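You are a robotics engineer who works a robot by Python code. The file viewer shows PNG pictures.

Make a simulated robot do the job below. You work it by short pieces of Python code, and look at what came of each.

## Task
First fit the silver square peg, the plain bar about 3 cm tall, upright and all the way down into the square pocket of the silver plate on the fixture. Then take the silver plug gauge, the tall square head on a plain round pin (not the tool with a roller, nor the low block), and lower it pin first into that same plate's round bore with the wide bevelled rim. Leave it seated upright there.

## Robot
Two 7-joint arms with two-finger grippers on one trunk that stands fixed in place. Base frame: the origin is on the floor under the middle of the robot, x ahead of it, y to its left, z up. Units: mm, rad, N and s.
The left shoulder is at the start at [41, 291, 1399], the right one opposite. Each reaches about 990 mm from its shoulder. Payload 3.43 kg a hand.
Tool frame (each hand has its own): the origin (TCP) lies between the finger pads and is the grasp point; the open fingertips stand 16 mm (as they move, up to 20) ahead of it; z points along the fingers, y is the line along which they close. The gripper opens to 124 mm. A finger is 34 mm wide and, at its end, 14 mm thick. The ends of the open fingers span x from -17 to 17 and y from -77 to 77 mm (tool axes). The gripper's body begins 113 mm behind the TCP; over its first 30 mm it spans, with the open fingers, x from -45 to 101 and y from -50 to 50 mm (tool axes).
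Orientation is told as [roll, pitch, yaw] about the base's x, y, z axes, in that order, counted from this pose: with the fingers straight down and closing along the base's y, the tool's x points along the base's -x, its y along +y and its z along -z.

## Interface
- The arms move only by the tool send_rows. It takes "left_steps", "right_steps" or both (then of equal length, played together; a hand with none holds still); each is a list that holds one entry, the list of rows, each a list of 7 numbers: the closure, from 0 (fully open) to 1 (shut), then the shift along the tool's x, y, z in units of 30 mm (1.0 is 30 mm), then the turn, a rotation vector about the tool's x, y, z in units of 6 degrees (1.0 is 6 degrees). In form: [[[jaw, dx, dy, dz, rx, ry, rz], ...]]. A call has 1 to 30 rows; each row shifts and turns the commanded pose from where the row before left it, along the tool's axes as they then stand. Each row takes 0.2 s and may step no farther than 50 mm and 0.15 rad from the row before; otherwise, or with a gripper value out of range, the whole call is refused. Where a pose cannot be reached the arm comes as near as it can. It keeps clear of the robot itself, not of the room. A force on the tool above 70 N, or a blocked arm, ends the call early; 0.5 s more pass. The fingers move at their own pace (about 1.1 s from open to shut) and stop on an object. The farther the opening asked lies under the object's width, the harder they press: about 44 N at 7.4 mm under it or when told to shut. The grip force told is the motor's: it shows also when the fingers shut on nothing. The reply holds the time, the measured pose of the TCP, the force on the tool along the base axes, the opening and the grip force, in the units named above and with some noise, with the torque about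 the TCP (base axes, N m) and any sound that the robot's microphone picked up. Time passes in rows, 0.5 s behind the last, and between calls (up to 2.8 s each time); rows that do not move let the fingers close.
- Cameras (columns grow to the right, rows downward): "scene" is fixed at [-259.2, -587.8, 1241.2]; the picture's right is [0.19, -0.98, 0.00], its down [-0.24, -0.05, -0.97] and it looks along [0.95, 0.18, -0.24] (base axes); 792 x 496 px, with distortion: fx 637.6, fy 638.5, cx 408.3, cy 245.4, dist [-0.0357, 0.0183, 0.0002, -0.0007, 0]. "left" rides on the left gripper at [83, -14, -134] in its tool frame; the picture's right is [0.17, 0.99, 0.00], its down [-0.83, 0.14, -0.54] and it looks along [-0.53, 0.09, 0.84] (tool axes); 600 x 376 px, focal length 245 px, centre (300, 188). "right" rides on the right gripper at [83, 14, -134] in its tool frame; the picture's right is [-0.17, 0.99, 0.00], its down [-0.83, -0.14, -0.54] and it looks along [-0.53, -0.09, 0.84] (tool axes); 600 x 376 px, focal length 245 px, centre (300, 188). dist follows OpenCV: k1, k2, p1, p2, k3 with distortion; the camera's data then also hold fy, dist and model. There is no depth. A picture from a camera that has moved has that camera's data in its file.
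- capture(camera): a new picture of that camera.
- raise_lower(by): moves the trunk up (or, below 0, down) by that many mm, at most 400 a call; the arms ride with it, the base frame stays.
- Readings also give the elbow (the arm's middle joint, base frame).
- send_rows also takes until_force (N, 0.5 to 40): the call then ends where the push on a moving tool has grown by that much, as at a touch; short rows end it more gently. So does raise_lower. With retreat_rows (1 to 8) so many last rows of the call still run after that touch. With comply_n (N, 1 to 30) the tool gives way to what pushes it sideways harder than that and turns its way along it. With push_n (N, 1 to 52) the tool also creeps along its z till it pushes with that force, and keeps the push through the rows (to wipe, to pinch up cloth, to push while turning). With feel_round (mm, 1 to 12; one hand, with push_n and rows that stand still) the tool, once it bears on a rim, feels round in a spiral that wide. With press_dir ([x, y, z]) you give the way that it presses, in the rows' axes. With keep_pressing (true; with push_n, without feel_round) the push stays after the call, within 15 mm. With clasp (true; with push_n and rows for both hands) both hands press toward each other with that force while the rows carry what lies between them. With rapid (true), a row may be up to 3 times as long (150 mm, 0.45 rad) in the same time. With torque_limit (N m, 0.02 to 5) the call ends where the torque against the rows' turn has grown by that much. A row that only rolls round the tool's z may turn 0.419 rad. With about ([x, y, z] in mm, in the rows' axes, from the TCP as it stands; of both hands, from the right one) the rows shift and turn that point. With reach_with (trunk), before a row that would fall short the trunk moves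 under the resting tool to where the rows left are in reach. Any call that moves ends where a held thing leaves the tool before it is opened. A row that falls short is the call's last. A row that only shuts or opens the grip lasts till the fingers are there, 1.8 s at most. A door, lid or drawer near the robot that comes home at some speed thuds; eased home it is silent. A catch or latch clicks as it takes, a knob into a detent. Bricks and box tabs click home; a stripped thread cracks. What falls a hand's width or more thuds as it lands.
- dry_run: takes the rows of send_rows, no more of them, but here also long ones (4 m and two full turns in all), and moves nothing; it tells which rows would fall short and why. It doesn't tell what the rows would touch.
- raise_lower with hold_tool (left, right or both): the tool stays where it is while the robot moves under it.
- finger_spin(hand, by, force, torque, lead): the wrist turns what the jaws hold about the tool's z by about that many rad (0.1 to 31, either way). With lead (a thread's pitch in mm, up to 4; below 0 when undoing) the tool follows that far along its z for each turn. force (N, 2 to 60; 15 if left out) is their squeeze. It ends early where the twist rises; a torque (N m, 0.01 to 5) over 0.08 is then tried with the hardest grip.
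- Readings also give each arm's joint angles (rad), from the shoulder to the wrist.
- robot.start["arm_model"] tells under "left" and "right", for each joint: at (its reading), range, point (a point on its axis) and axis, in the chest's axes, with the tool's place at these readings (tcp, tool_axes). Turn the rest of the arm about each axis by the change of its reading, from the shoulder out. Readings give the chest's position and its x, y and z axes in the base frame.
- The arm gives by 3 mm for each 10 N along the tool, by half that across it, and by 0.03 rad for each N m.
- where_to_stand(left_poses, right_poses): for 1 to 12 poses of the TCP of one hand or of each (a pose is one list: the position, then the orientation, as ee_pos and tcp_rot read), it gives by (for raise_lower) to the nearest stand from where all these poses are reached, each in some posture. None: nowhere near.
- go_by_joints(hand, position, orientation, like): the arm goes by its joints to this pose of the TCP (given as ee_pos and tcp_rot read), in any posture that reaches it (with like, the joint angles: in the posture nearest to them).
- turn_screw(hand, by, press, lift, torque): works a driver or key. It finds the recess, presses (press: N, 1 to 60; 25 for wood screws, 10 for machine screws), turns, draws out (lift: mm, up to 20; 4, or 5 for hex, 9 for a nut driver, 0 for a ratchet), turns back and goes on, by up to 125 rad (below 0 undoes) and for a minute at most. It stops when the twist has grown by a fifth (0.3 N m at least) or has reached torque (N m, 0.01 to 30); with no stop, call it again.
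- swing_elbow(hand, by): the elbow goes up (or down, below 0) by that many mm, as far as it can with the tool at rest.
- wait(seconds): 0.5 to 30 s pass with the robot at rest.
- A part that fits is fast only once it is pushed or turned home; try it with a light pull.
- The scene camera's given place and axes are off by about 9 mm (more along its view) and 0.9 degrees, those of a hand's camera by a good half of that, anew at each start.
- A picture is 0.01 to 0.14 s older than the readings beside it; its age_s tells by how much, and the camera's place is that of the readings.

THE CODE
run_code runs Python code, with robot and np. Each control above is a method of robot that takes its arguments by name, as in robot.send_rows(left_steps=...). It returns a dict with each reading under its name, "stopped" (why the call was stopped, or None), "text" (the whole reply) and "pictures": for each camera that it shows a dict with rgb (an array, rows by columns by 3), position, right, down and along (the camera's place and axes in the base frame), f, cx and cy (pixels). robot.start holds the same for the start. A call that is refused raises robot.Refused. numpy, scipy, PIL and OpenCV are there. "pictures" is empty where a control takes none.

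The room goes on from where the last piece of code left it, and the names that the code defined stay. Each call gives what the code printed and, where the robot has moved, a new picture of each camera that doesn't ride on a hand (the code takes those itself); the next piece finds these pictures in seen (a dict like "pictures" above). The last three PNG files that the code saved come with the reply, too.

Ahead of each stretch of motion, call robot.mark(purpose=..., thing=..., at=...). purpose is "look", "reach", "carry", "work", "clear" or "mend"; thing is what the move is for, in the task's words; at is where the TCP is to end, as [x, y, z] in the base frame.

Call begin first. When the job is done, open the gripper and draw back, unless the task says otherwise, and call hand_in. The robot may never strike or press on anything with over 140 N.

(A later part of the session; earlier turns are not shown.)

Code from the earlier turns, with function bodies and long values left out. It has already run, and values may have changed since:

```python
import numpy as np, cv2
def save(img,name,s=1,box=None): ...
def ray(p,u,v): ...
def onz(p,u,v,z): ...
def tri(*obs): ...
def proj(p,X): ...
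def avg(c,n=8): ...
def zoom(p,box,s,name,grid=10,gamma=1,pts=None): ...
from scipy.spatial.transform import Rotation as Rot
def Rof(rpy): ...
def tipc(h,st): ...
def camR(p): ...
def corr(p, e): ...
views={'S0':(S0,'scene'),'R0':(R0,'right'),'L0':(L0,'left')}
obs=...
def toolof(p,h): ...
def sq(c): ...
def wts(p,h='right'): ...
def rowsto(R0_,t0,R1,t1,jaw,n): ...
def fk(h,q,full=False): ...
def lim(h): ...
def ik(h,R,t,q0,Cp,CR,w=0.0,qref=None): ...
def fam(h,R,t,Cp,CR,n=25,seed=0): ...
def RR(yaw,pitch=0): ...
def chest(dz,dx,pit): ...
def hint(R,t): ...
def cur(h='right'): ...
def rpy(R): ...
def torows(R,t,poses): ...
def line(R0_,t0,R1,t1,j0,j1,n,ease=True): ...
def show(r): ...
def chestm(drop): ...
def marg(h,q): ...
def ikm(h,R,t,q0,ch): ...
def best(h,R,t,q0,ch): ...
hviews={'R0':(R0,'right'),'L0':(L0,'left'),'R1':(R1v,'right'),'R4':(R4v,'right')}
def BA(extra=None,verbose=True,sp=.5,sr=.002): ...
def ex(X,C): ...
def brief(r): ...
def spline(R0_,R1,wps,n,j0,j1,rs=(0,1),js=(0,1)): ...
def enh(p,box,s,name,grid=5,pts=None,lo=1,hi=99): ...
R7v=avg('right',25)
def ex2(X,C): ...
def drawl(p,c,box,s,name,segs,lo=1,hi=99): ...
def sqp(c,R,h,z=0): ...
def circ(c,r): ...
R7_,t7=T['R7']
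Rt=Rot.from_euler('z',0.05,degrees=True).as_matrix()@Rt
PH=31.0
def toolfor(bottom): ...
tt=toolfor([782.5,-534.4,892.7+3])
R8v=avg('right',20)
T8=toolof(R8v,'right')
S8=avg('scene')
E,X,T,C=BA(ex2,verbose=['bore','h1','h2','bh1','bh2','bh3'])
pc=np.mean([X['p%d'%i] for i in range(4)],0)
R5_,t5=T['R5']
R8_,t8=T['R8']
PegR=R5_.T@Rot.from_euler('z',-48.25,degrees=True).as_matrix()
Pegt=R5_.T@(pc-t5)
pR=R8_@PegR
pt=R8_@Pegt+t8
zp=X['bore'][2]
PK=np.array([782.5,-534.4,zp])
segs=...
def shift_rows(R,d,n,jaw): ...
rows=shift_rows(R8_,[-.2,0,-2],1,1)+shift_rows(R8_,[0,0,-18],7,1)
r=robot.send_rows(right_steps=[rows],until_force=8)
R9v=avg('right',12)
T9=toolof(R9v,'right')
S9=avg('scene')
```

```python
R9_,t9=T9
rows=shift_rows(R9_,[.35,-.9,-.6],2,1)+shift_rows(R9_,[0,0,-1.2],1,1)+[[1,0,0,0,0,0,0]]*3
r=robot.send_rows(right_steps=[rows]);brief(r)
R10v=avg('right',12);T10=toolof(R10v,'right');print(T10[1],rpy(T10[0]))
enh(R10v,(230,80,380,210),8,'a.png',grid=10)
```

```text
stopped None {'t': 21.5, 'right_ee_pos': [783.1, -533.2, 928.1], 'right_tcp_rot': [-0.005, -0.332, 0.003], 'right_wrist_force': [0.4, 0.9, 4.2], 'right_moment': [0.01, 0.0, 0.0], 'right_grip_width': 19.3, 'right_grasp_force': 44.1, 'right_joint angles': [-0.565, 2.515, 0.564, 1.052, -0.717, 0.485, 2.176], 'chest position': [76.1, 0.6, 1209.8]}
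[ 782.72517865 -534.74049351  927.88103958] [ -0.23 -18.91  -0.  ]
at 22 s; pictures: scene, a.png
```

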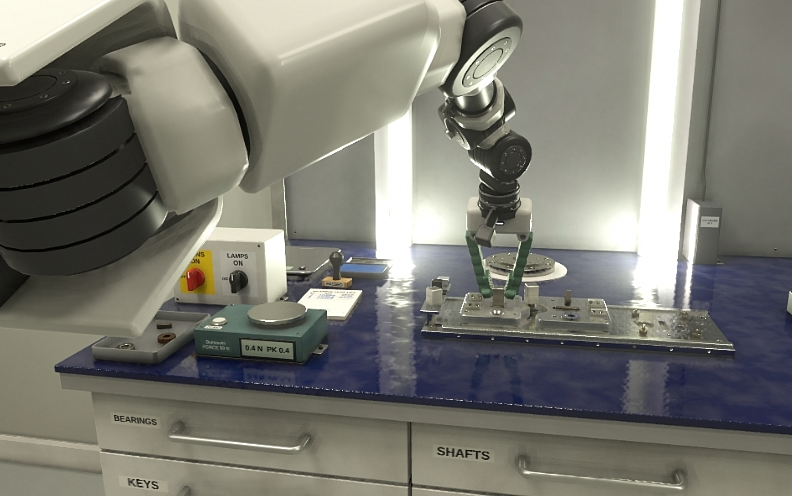

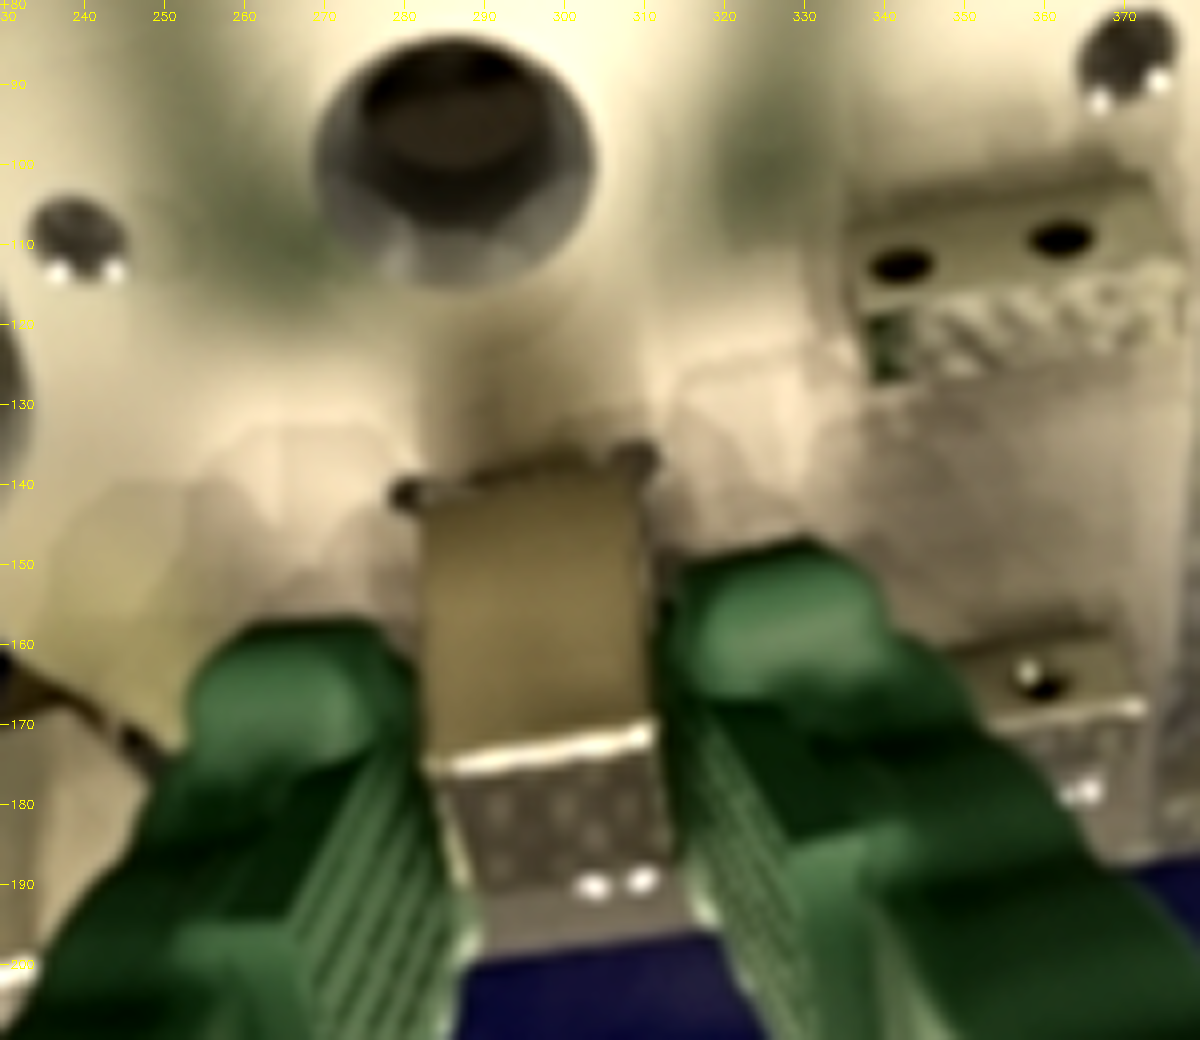

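```python
R10_,t10=T10
pd=[float(a) for a in R10_.T@np.array([0,0,-1.])]
robot.mark(purpose='work',thing='silver square peg',at=[782,-534,913])
r=robot.send_rows(right_steps=[[[1,0,0,0,0,0,0]]*3],push_n=12,feel_round=2,press_dir=pd);brief(r)
R11v=avg('right',12);T11=toolof(R11v,'right');print(T11[1],rpy(T11[0]));S11=avg('scene')
enh(R11v,(230,80,380,210),8,'a.png',grid=10)
enh(S11,(475,275,525,325),18,'b.png')
```

```text
stopped stopped in row 3 (right hand): it sank and bears again, or is held from two sides; the commanded pose is now the measured one {'t': 25.7, 'right_ee_pos': [782.3, -534.0, 919.0], 'right_tcp_rot': [-0.016, -0.335, 0.007], 'right_wrist_force': [-0.3, -0.6, 2.2], 'right_moment': [-0.02, 0.03, -0.03], 'right_grip_width': 19.3, 'right_grasp_force': 43.4, 'right_joint angles': [-0.578, 2.513, 0.567, 1.063, -0.71, 0.457, 2.182], 'chest position': [76.4, 0.4, 1209.7]}
['the right tool went since the first touch: [0.3, 0.8, -8.9]', 'stopped in row 3 (right hand): it sank and bears again, or is held from two sides; the commanded pose is now the measured one']
[ 782.43478529 -534.35974467  918.86962748] [ -0.91 -19.15   0.17]
at 26 s; pictures: scene, a.png, b.png
```

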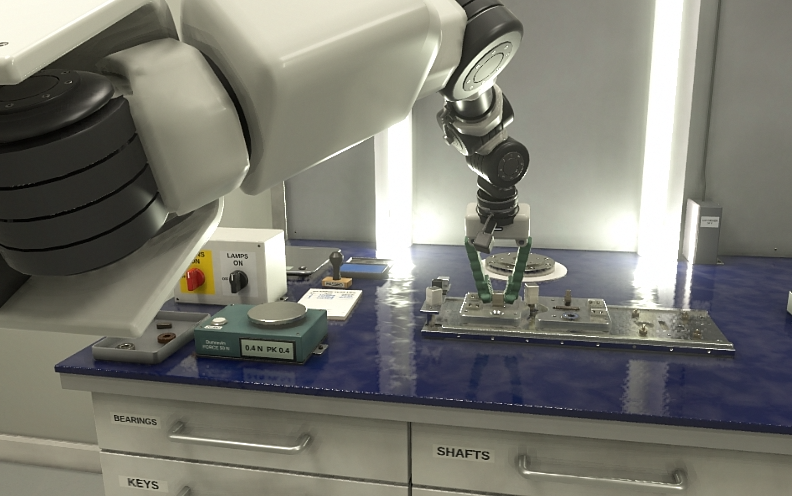

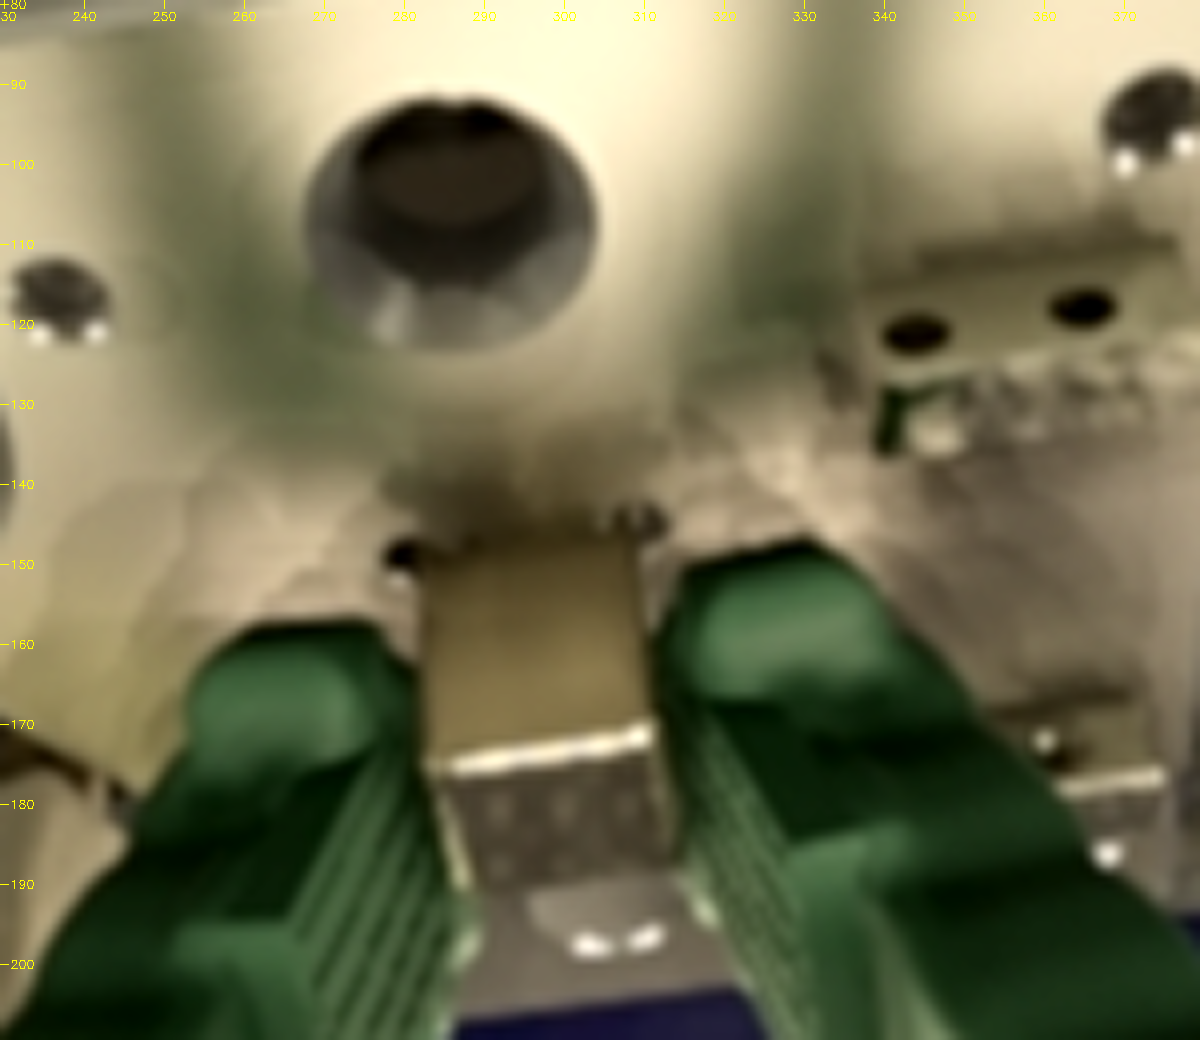

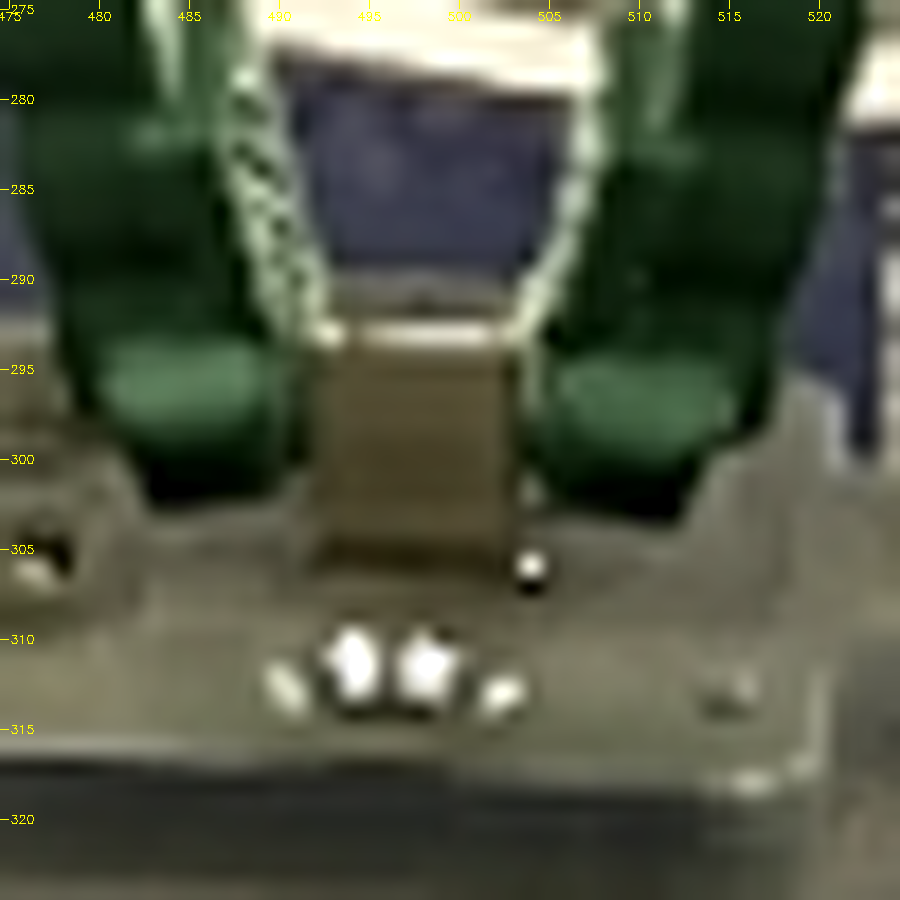

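```python
PK=np.array([782.6,-535.1,zp]);B=X['bore']
def pk(d): return sqp(PK,np.eye(3),9.8,-d)
segs=[(pk(0),(0,255,255)),(pk(9),(255,0,0)),(pk(15),(255,255,0))]
drawl(R7v,C['R7'],(270,110,320,150),20,'a.png',segs,lo=0,hi=80)
enh(R7v,(270,110,320,150),20,'b.png',lo=0,hi=60)
segs=[(circ(B,10.8),(0,255,255)),(circ(B-[0,0,3],7.8),(0,255,0)),(circ(B-[0,0,9],7.8),(255,0,0)),(circ(B-[0,0,15],7.8),(255,255,0))]
drawl(R8v,C['R8'],(260,70,310,120),18,'c.png',segs,lo=0,hi=60)
```

```text
at 26 s; pictures: a.png, b.png, c.png
```

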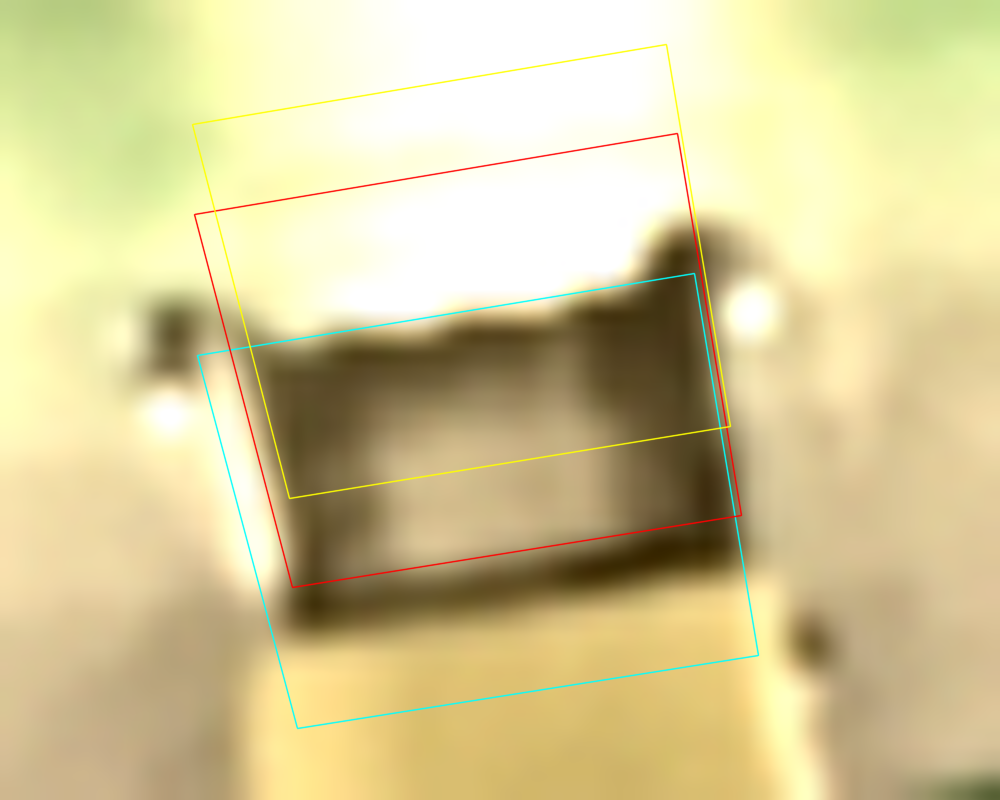

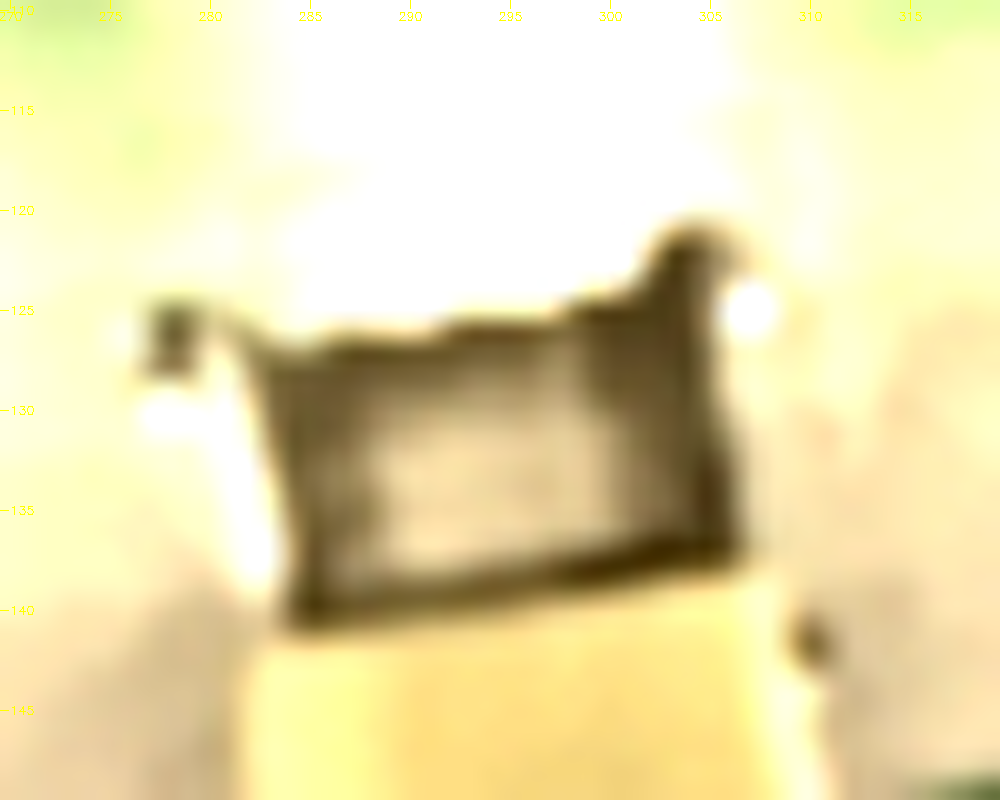

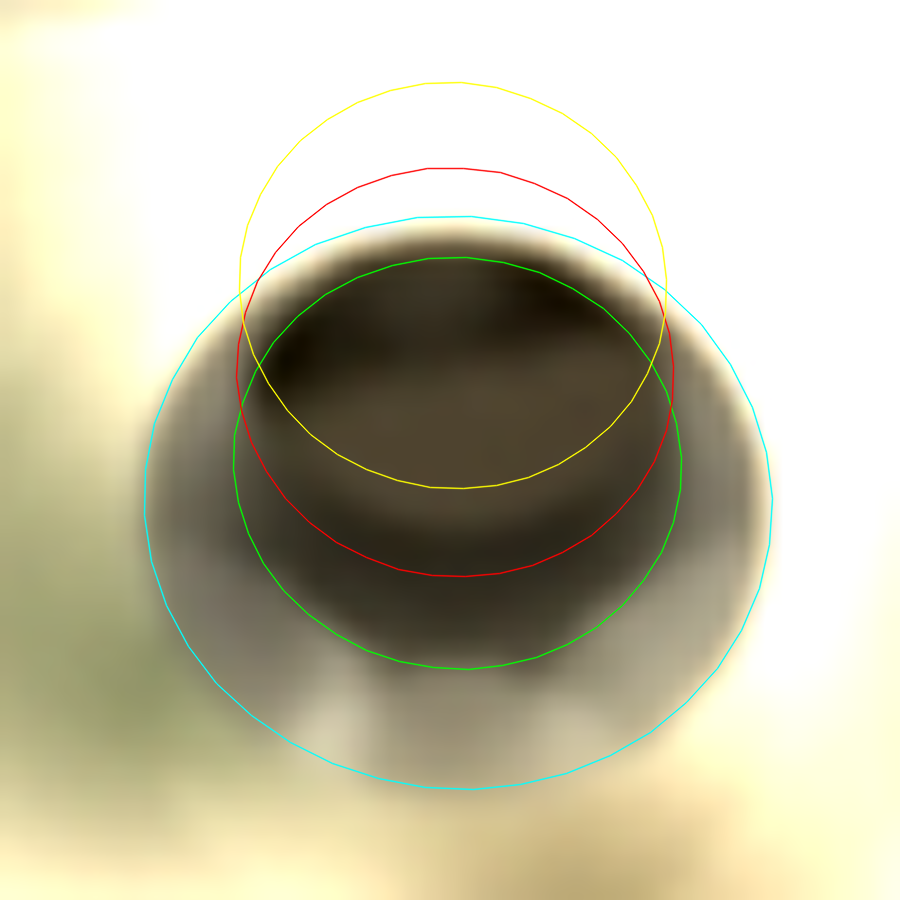

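```python
gz=X['gauge'][2];print(X['gauge'],X['rs'],X['rackhole'])
gc=[onz(C['R7'],*uv,gz) for uv in((482,70.7),(446.5,97.2),(460.5,113.3),(494.3,89.3))];print(np.round(gc,1),sq(gc))
print('foot',[onz(C['R7'],*uv,X['rs'][2]).round(1) for uv in((456.5,49.5),(426,73))])
print('black',[onz(C['R7'],*uv,904).round(1) for uv in((412,138),(450,132))],[onz(C['R7'],*uv,925).round(1) for uv in((431,158),(454,155))])
print('roller top',[onz(C['R7'],*uv,X['roller'][2]).round(1) for uv in((217,188),(235.5,181.3),(231,200.7))])
G=np.mean(gc,0);gy=sq(gc)[2].mean();print(G,gy)
R,t=cur();print(t,rpy(R))
RG=RR(gy,-19);tG=np.array([G[0],G[1],gz+2.5])+RG[:,0]*0
ps=spline(R,RG,[t,t+[-1,0,30],[768,-500,972],[744,-442,968],tG+[-1,-1,20],tG],18,.775,.66,rs=(.18,.8),js=(.25,.6))
rows=torows(R,t,ps);print(np.abs(np.array(rows)).max(0).round(2));print(np.array([np.r_[p[1],rpy(p[0])[2],124*(1-p[2])] for p in ps]).round(0))
print(robot.dry_run(right_steps=[rows])['text'])
```

```text
[ 743.96467606 -429.72325097  928.20531314] [ 720.91267695 -428.55191905  901.52767845] [ 776.32675878 -428.58615943  901.46644582]
[[ 731.8 -428.5  928.2]
 [ 744.5 -442.5  928.2]
 [ 757.7 -430.3  928.2]
 [ 744.5 -416.7  928.2]] (array([ 744.6, -429.5]), array([18.9, 18. , 18.9, 17.4]), array([42.3, 42.8, 44.1, 42.8]))
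foot [array([ 732.1, -429.4,  901.5]), array([ 743.6, -444.1,  901.5])]
black [array([ 795.2, -443.1,  904. ]), array([ 795.2, -414.2,  904. ])] [array([ 798.2, -435.9,  925. ]), array([ 798.7, -419.2,  925. ])]
roller top [array([ 795.9, -600.5,  925.1]), array([ 791.4, -583.8,  925.1]), array([ 814.7, -596.2,  925.1])]
[ 744.62684066 -429.49796706  928.20531314] 43.0
[ 782.43478529 -534.35974467  918.86962748] [ -0.91 -19.15   0.17]
[0.78 0.09 0.55 0.29 0.35 0.   0.95]
[[ 782. -534.  926.    0.   28.]
 [ 782. -534.  933.    0.   28.]
 [ 782. -534.  941.    0.   28.]
 [ 781. -534.  949.    0.   28.]
 [ 780. -531.  956.    3.   28.]
 [ 776. -522.  964.    6.   30.]
 [ 772. -510.  970.   11.   33.]
 [ 767. -498.  972.   16.   35.]
 [ 761. -484.  972.   22.   38.]
 [ 754. -469.  971.   28.   41.]
 [ 748. -455.  970.   34.   42.]
 [ 744. -445.  969.   38.   42.]
 [ 744. -438.  965.   41.   42.]
 [ 744. -432.  957.   43.   42.]
 [ 744. -430.  949.   43.   42.]
 [ 744. -430.  943.   43.   42.]
 [ 744. -430.  936.   43.   42.]
 [ 745. -429.  931.   43.   42.]]
every row is in reach
at 26 s; pictures: scene
```

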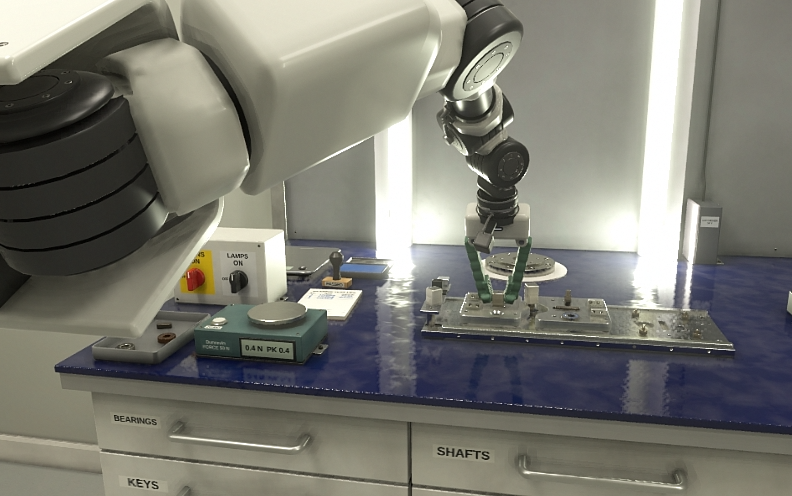

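```python
R,t=cur()
rows=[[.765,0,0,0,0,0,0]]+torows(R,t,line(R,t,R,t+[-1,0,32],.765,.765,4))
robot.mark(purpose='clear',thing='silver square peg',at=(t+[-1,0,32]).round().tolist())
r=robot.send_rows(right_steps=[rows]);brief(r)
R12v=avg('right',12);T12=toolof(R12v,'right');print(T12[1],rpy(T12[0]));S12=avg('scene')
c12=corr(R12v,E[1])
segs=[(sqp(PK,np.eye(3),9.7,22-.8),(255,0,0)),(sqp(PK,np.eye(3),9.7,0),(0,255,255)),(circ(B,10.8),(0,255,255))]
drawl(R12v,c12,(240,60,350,190),8,'a.png',segs)
drawl(S12,C['S0'],(475,275,525,325),18,'b.png',segs)
```

```text
stopped None {'t': 27.3, 'right_ee_pos': [782.4, -535.8, 950.1], 'right_tcp_rot': [-0.019, -0.335, 0.006], 'right_wrist_force': [0.9, 0.8, -0.3], 'right_moment': [0.01, -0.04, 0.01], 'right_grip_width': 28.9, 'right_grasp_force': 0.0, 'right_joint angles': [-0.522, 2.517, 0.559, 1.07, -0.749, 0.485, 2.169], 'chest position': [76.4, 0.3, 1209.8]}
[ 781.6641728  -535.8758266   948.90846398] [ -0.95 -19.16   0.21]
at 27 s; pictures: scene, a.png, b.png
```

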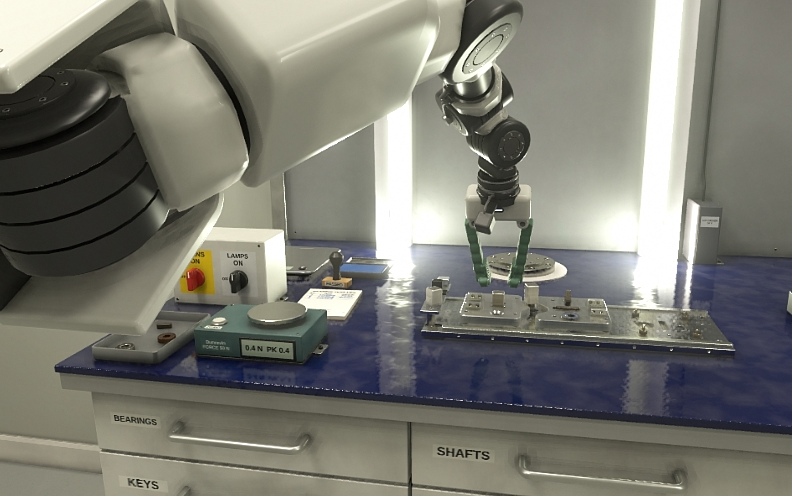

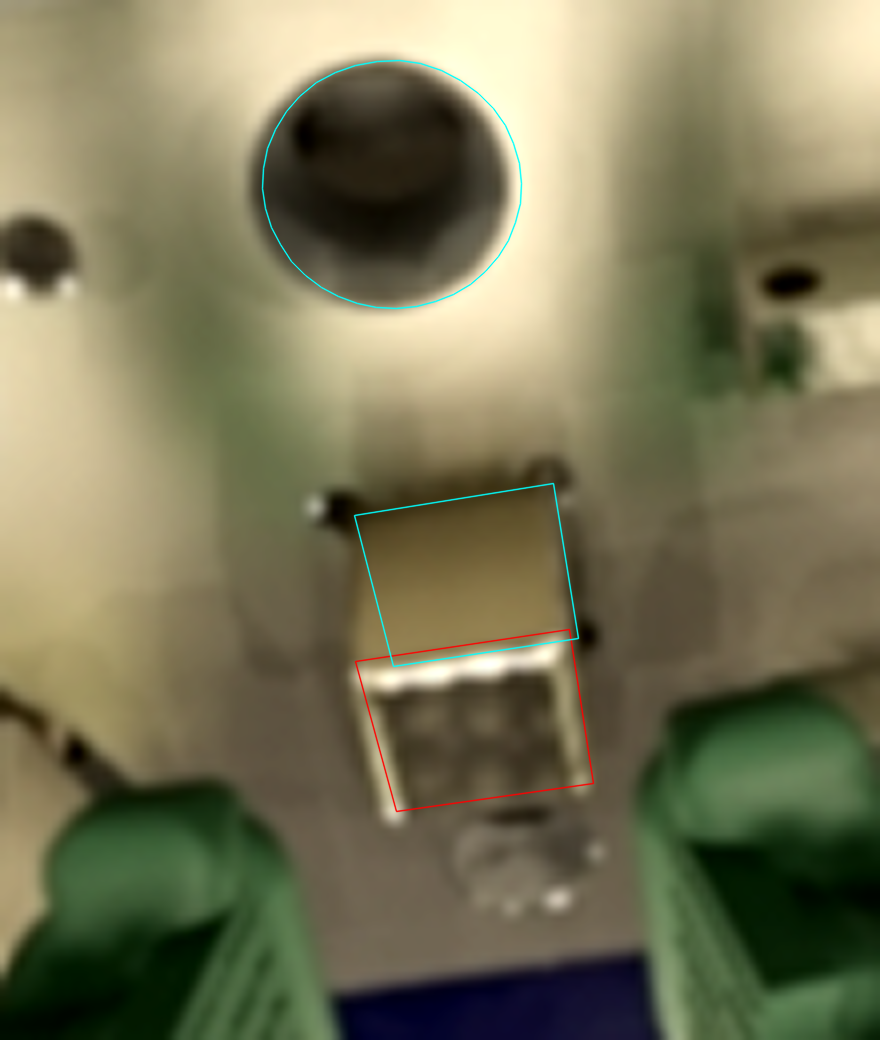

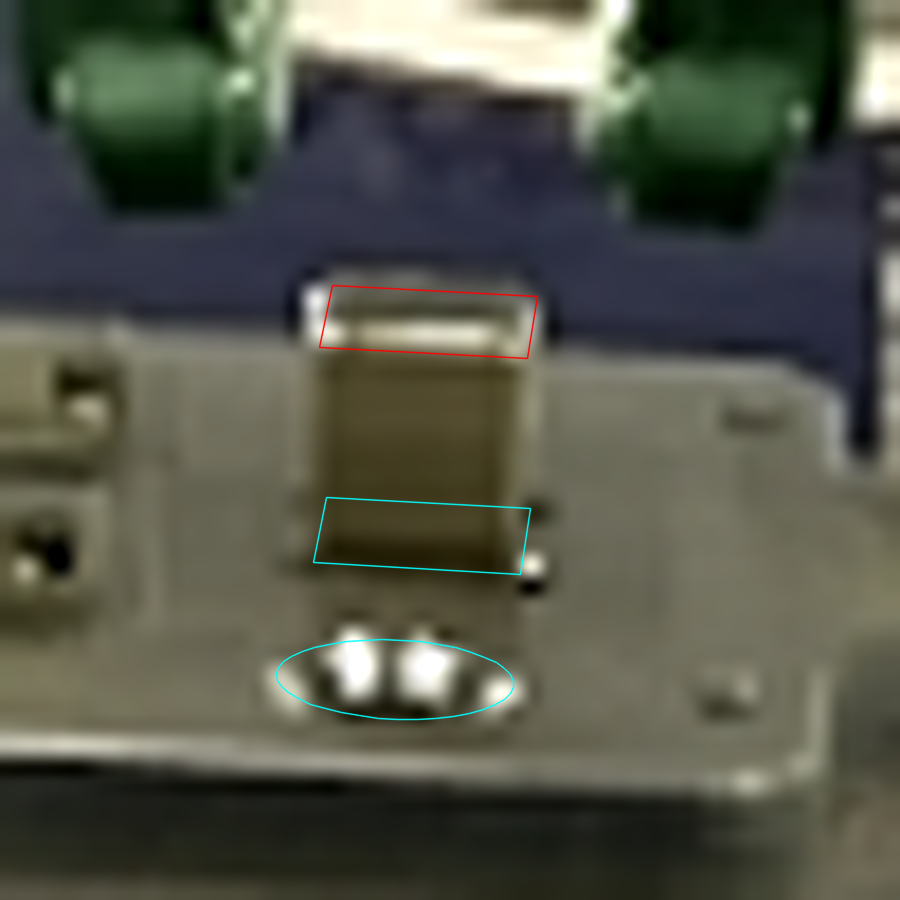

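```python
R,_=cur();t=np.array([781.9,-535.2,949.6])
RG=RR(43,-19);tG=np.array([744.2,-429.7,gz+2.5])
ps=spline(R,RG,[t,[771,-507,969],[747,-445,971],tG+[0,-.5,22],tG],15,.765,.66,rs=(.0,.72),js=(.05,.5))
rows=torows(R,t,ps);print(np.abs(np.array(rows)).max(0).round(2));print(np.array([np.r_[p[1],rpy(p[0])[2],124*(1-p[2])] for p in ps]).round(0))
d=robot.dry_run(right_steps=[rows]);print(d['text'])
if 'every row' in d['text']:
    robot.mark(purpose='reach',thing='silver plug gauge',at=tG.round().tolist())
    r=robot.send_rows(right_steps=[rows]);brief(r)
    R13v=avg('right',12);T13=toolof(R13v,'right');print(T13[1],rpy(T13[0]));S13=avg('scene')
    enh(R13v,(220,100,390,240),7,'a.png',grid=10,pts=proj(corr(R13v,E[1]),gc))
    enh(S13,(395,255,475,340),11,'b.png')
```

```text
[0.76 0.11 0.53 0.32 0.35 0.   0.95]
[[ 780. -531.  954.    2.   29.]
 [ 778. -525.  960.    4.   31.]
 [ 775. -518.  965.    7.   32.]
 [ 772. -510.  969.   12.   34.]
 [ 768. -500.  969.   17.   36.]
 [ 763. -486.  970.   23.   39.]
 [ 756. -472.  971.   29.   41.]
 [ 751. -458.  971.   35.   42.]
 [ 747. -446.  971.   39.   42.]
 [ 746. -438.  968.   42.   42.]
 [ 744. -432.  959.   43.   42.]
 [ 744. -430.  951.   43.   42.]
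 [ 744. -430.  943.   43.   42.]
 [ 744. -430.  937.   43.   42.]
 [ 744. -430.  931.   43.   42.]]
every row is in reach
stopped None {'t': 30.6, 'right_ee_pos': [744.2, -428.7, 930.4], 'right_tcp_rot': [-0.002, -0.332, 0.754], 'right_wrist_force': [0.1, -0.2, 0.3], 'right_moment': [0.02, 0.0, 0.02], 'right_grip_width': 42.0, 'right_grasp_force': 0.2, 'right_joint angles': [-0.49, 2.499, 0.564, 1.269, -0.614, 0.59, 1.625], 'chest position': [78.0, -1.1, 1211.5]}
[ 744.79486606 -430.22468894  929.65034083] [ -0.07 -18.96  43.01]
at 31 s; pictures: scene, a.png, b.png
```

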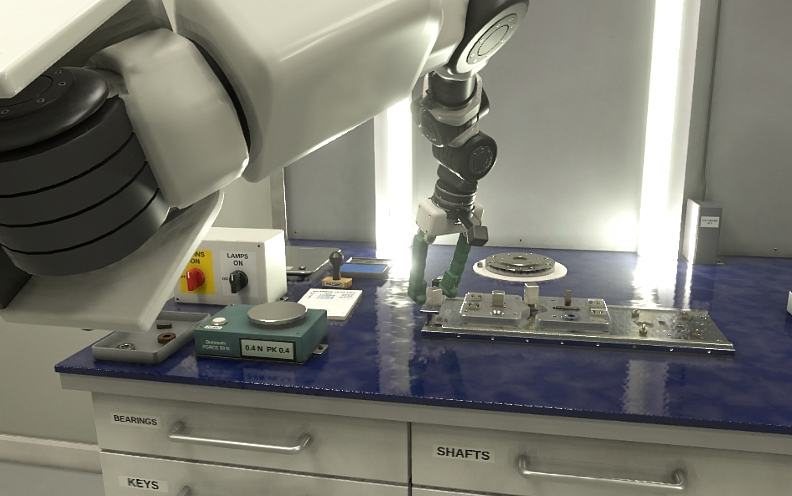

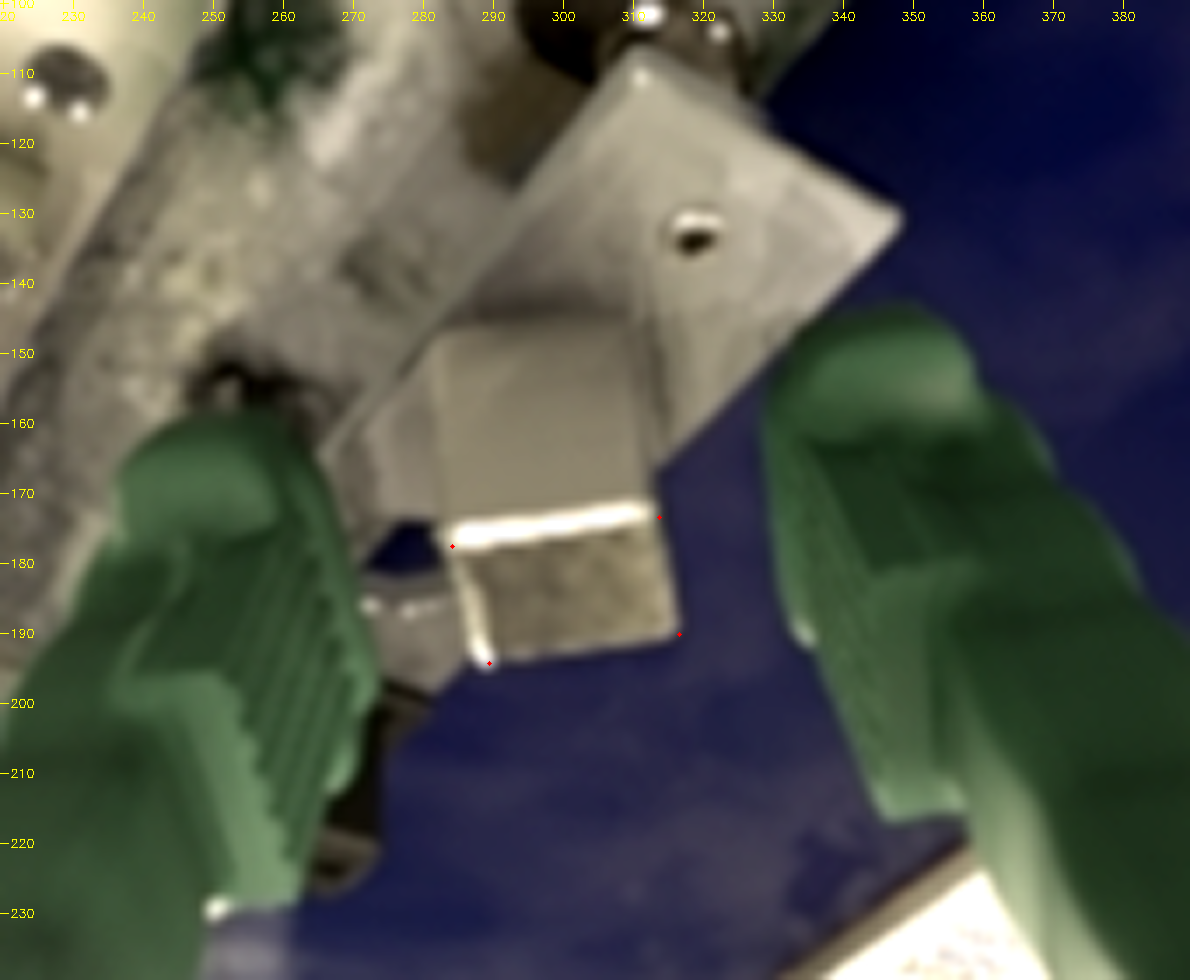

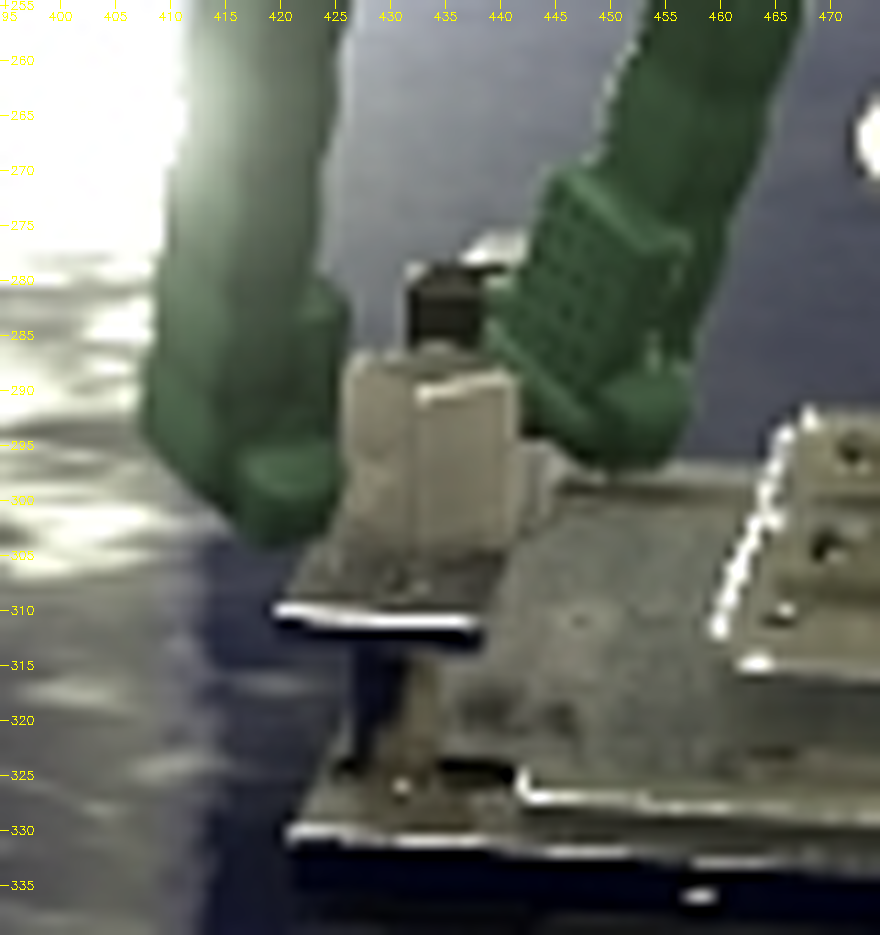

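```python
rows=[[.74,0,0,0,0,0,0],[.82,0,0,0,0,0,0],[1,0,0,0,0,0,0],[1,0,0,0,0,0,0]]
r=robot.send_rows(right_steps=[rows]);brief(r)
R14v=avg('right',12);T14=toolof(R14v,'right');print(T14[1],rpy(T14[0]));S14=avg('scene')
enh(R14v,(250,120,350,215),10,'a.png',grid=10,pts=[(283.5,176.3),(312.3,172),(316,189.8),(288.5,194.3)])
save(R14v['rgb'],'r.png',2)
tg_=np.mean([T13[1],T14[1],r['right_ee_pos'],[744.2,-428.7,930.4]],0);print(tg_)
R=RR(43,-19);RB=RR(5,-19)
ps=spline(R,RB,[tg_,tg_+[0,0,24],tg_+[0,-1,44],[742,-480,980],[741.2,-529,971],[741.2,-534.7,960]],17,1,1,rs=(.33,.92))
rows=torows(R,tg_,ps);print(np.abs(np.array(rows)).max(0).round(2));print(np.array([np.r_[p[1],rpy(p[0])[2]] for p in ps]).round(0))
print(robot.dry_run(right_steps=[rows])['text'])
```

```text
stopped None {'t': 32.4, 'right_ee_pos': [744.3, -428.7, 930.6], 'right_tcp_rot': [-0.002, -0.332, 0.754], 'right_wrist_force': [0.4, -0.3, 0.5], 'right_moment': [-0.01, 0.01, -0.03], 'right_grip_width': 20.1, 'right_grasp_force': 43.6, 'right_joint angles': [-0.49, 2.498, 0.565, 1.269, -0.614, 0.588, 1.625], 'chest position': [77.9, -1.0, 1211.5]}
[ 744.97600431 -430.1826424   929.76160614] [ -0.09 -19.01  43.02]
[ 744.56771759 -429.45183284  930.10298674]
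[1.   0.31 0.42 0.32 0.31 0.   0.91]
[[ 745. -429.  936.   43.]
 [ 745. -429.  942.   43.]
 [ 745. -429.  949.   43.]
 [ 745. -429.  957.   43.]
 [ 745. -430.  967.   43.]
 [ 745. -430.  974.   43.]
 [ 744. -436.  977.   40.]
 [ 743. -449.  978.   36.]
 [ 743. -466.  980.   31.]
 [ 742. -480.  980.   25.]
 [ 742. -493.  979.   20.]
 [ 741. -507.  978.   15.]
 [ 741. -518.  975.   10.]
 [ 741. -526.  972.    7.]
 [ 741. -531.  969.    5.]
 [ 741. -533.  965.    5.]
 [ 741. -535.  960.    5.]]
every row is in reach
at 32 s; pictures: scene, a.png, r.png
```

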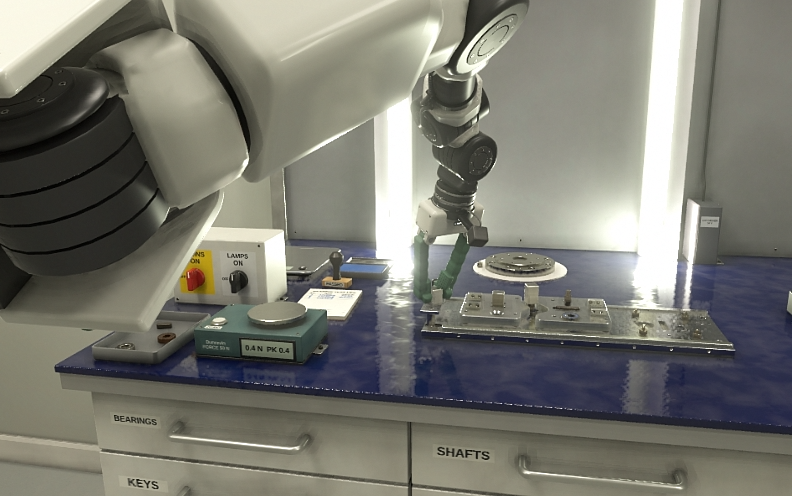

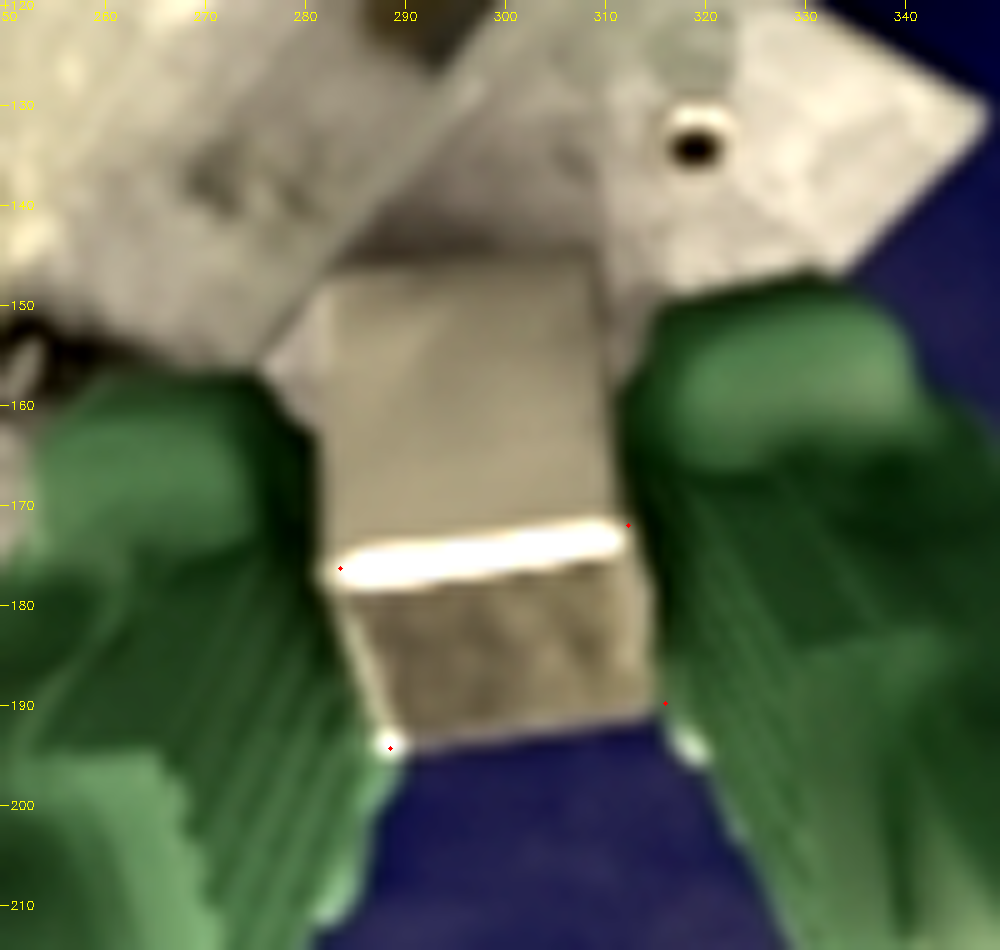

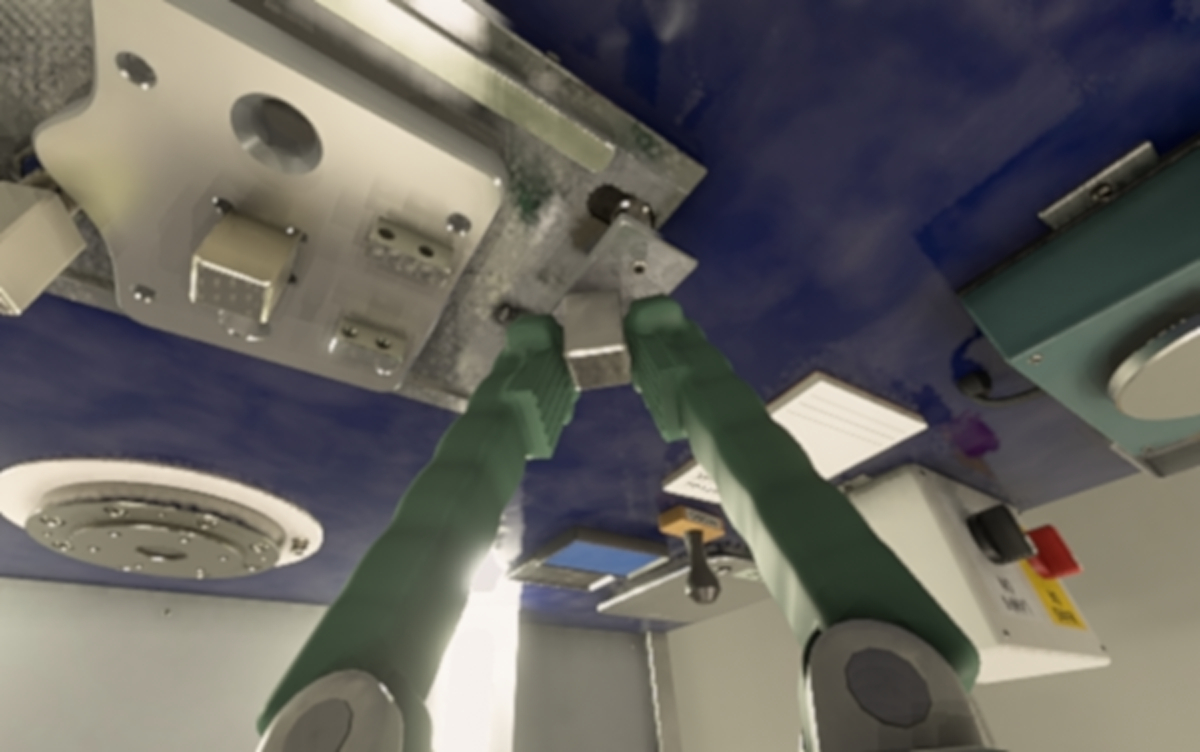

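```python
robot.mark(purpose='carry',thing='silver plug gauge',at=[741,-535,925])
r=robot.send_rows(right_steps=[rows]);brief(r);r15=r
R15v=avg('right',20);T15=toolof(R15v,'right');print(T15[1],rpy(T15[0]));S15=avg('scene',12)
enh(R15v,(220,75,390,210),7,'a.png',grid=10)
enh(S15,(470,260,525,325),15,'b.png')
zoom(S15,(410,265,470,345),10,'c.png')
```

```text
stopped None {'t': 36.2, 'right_ee_pos': [741.1, -533.7, 960.4], 'right_tcp_rot': [-0.004, -0.336, 0.094], 'right_wrist_force': [0.3, 0.8, -0.1], 'right_moment': [0.01, 0.02, -0.01], 'right_grip_width': 20.1, 'right_grasp_force': 43.8, 'right_joint angles': [-0.426, 2.393, 0.592, 1.257, -0.799, 0.414, 2.068], 'chest position': [78.0, -1.0, 1211.5]}
[ 740.63244336 -534.62841801  960.68805085] [ -0.15 -19.2    5.1 ]
at 36 s; pictures: scene, a.png, b.png, c.png
```

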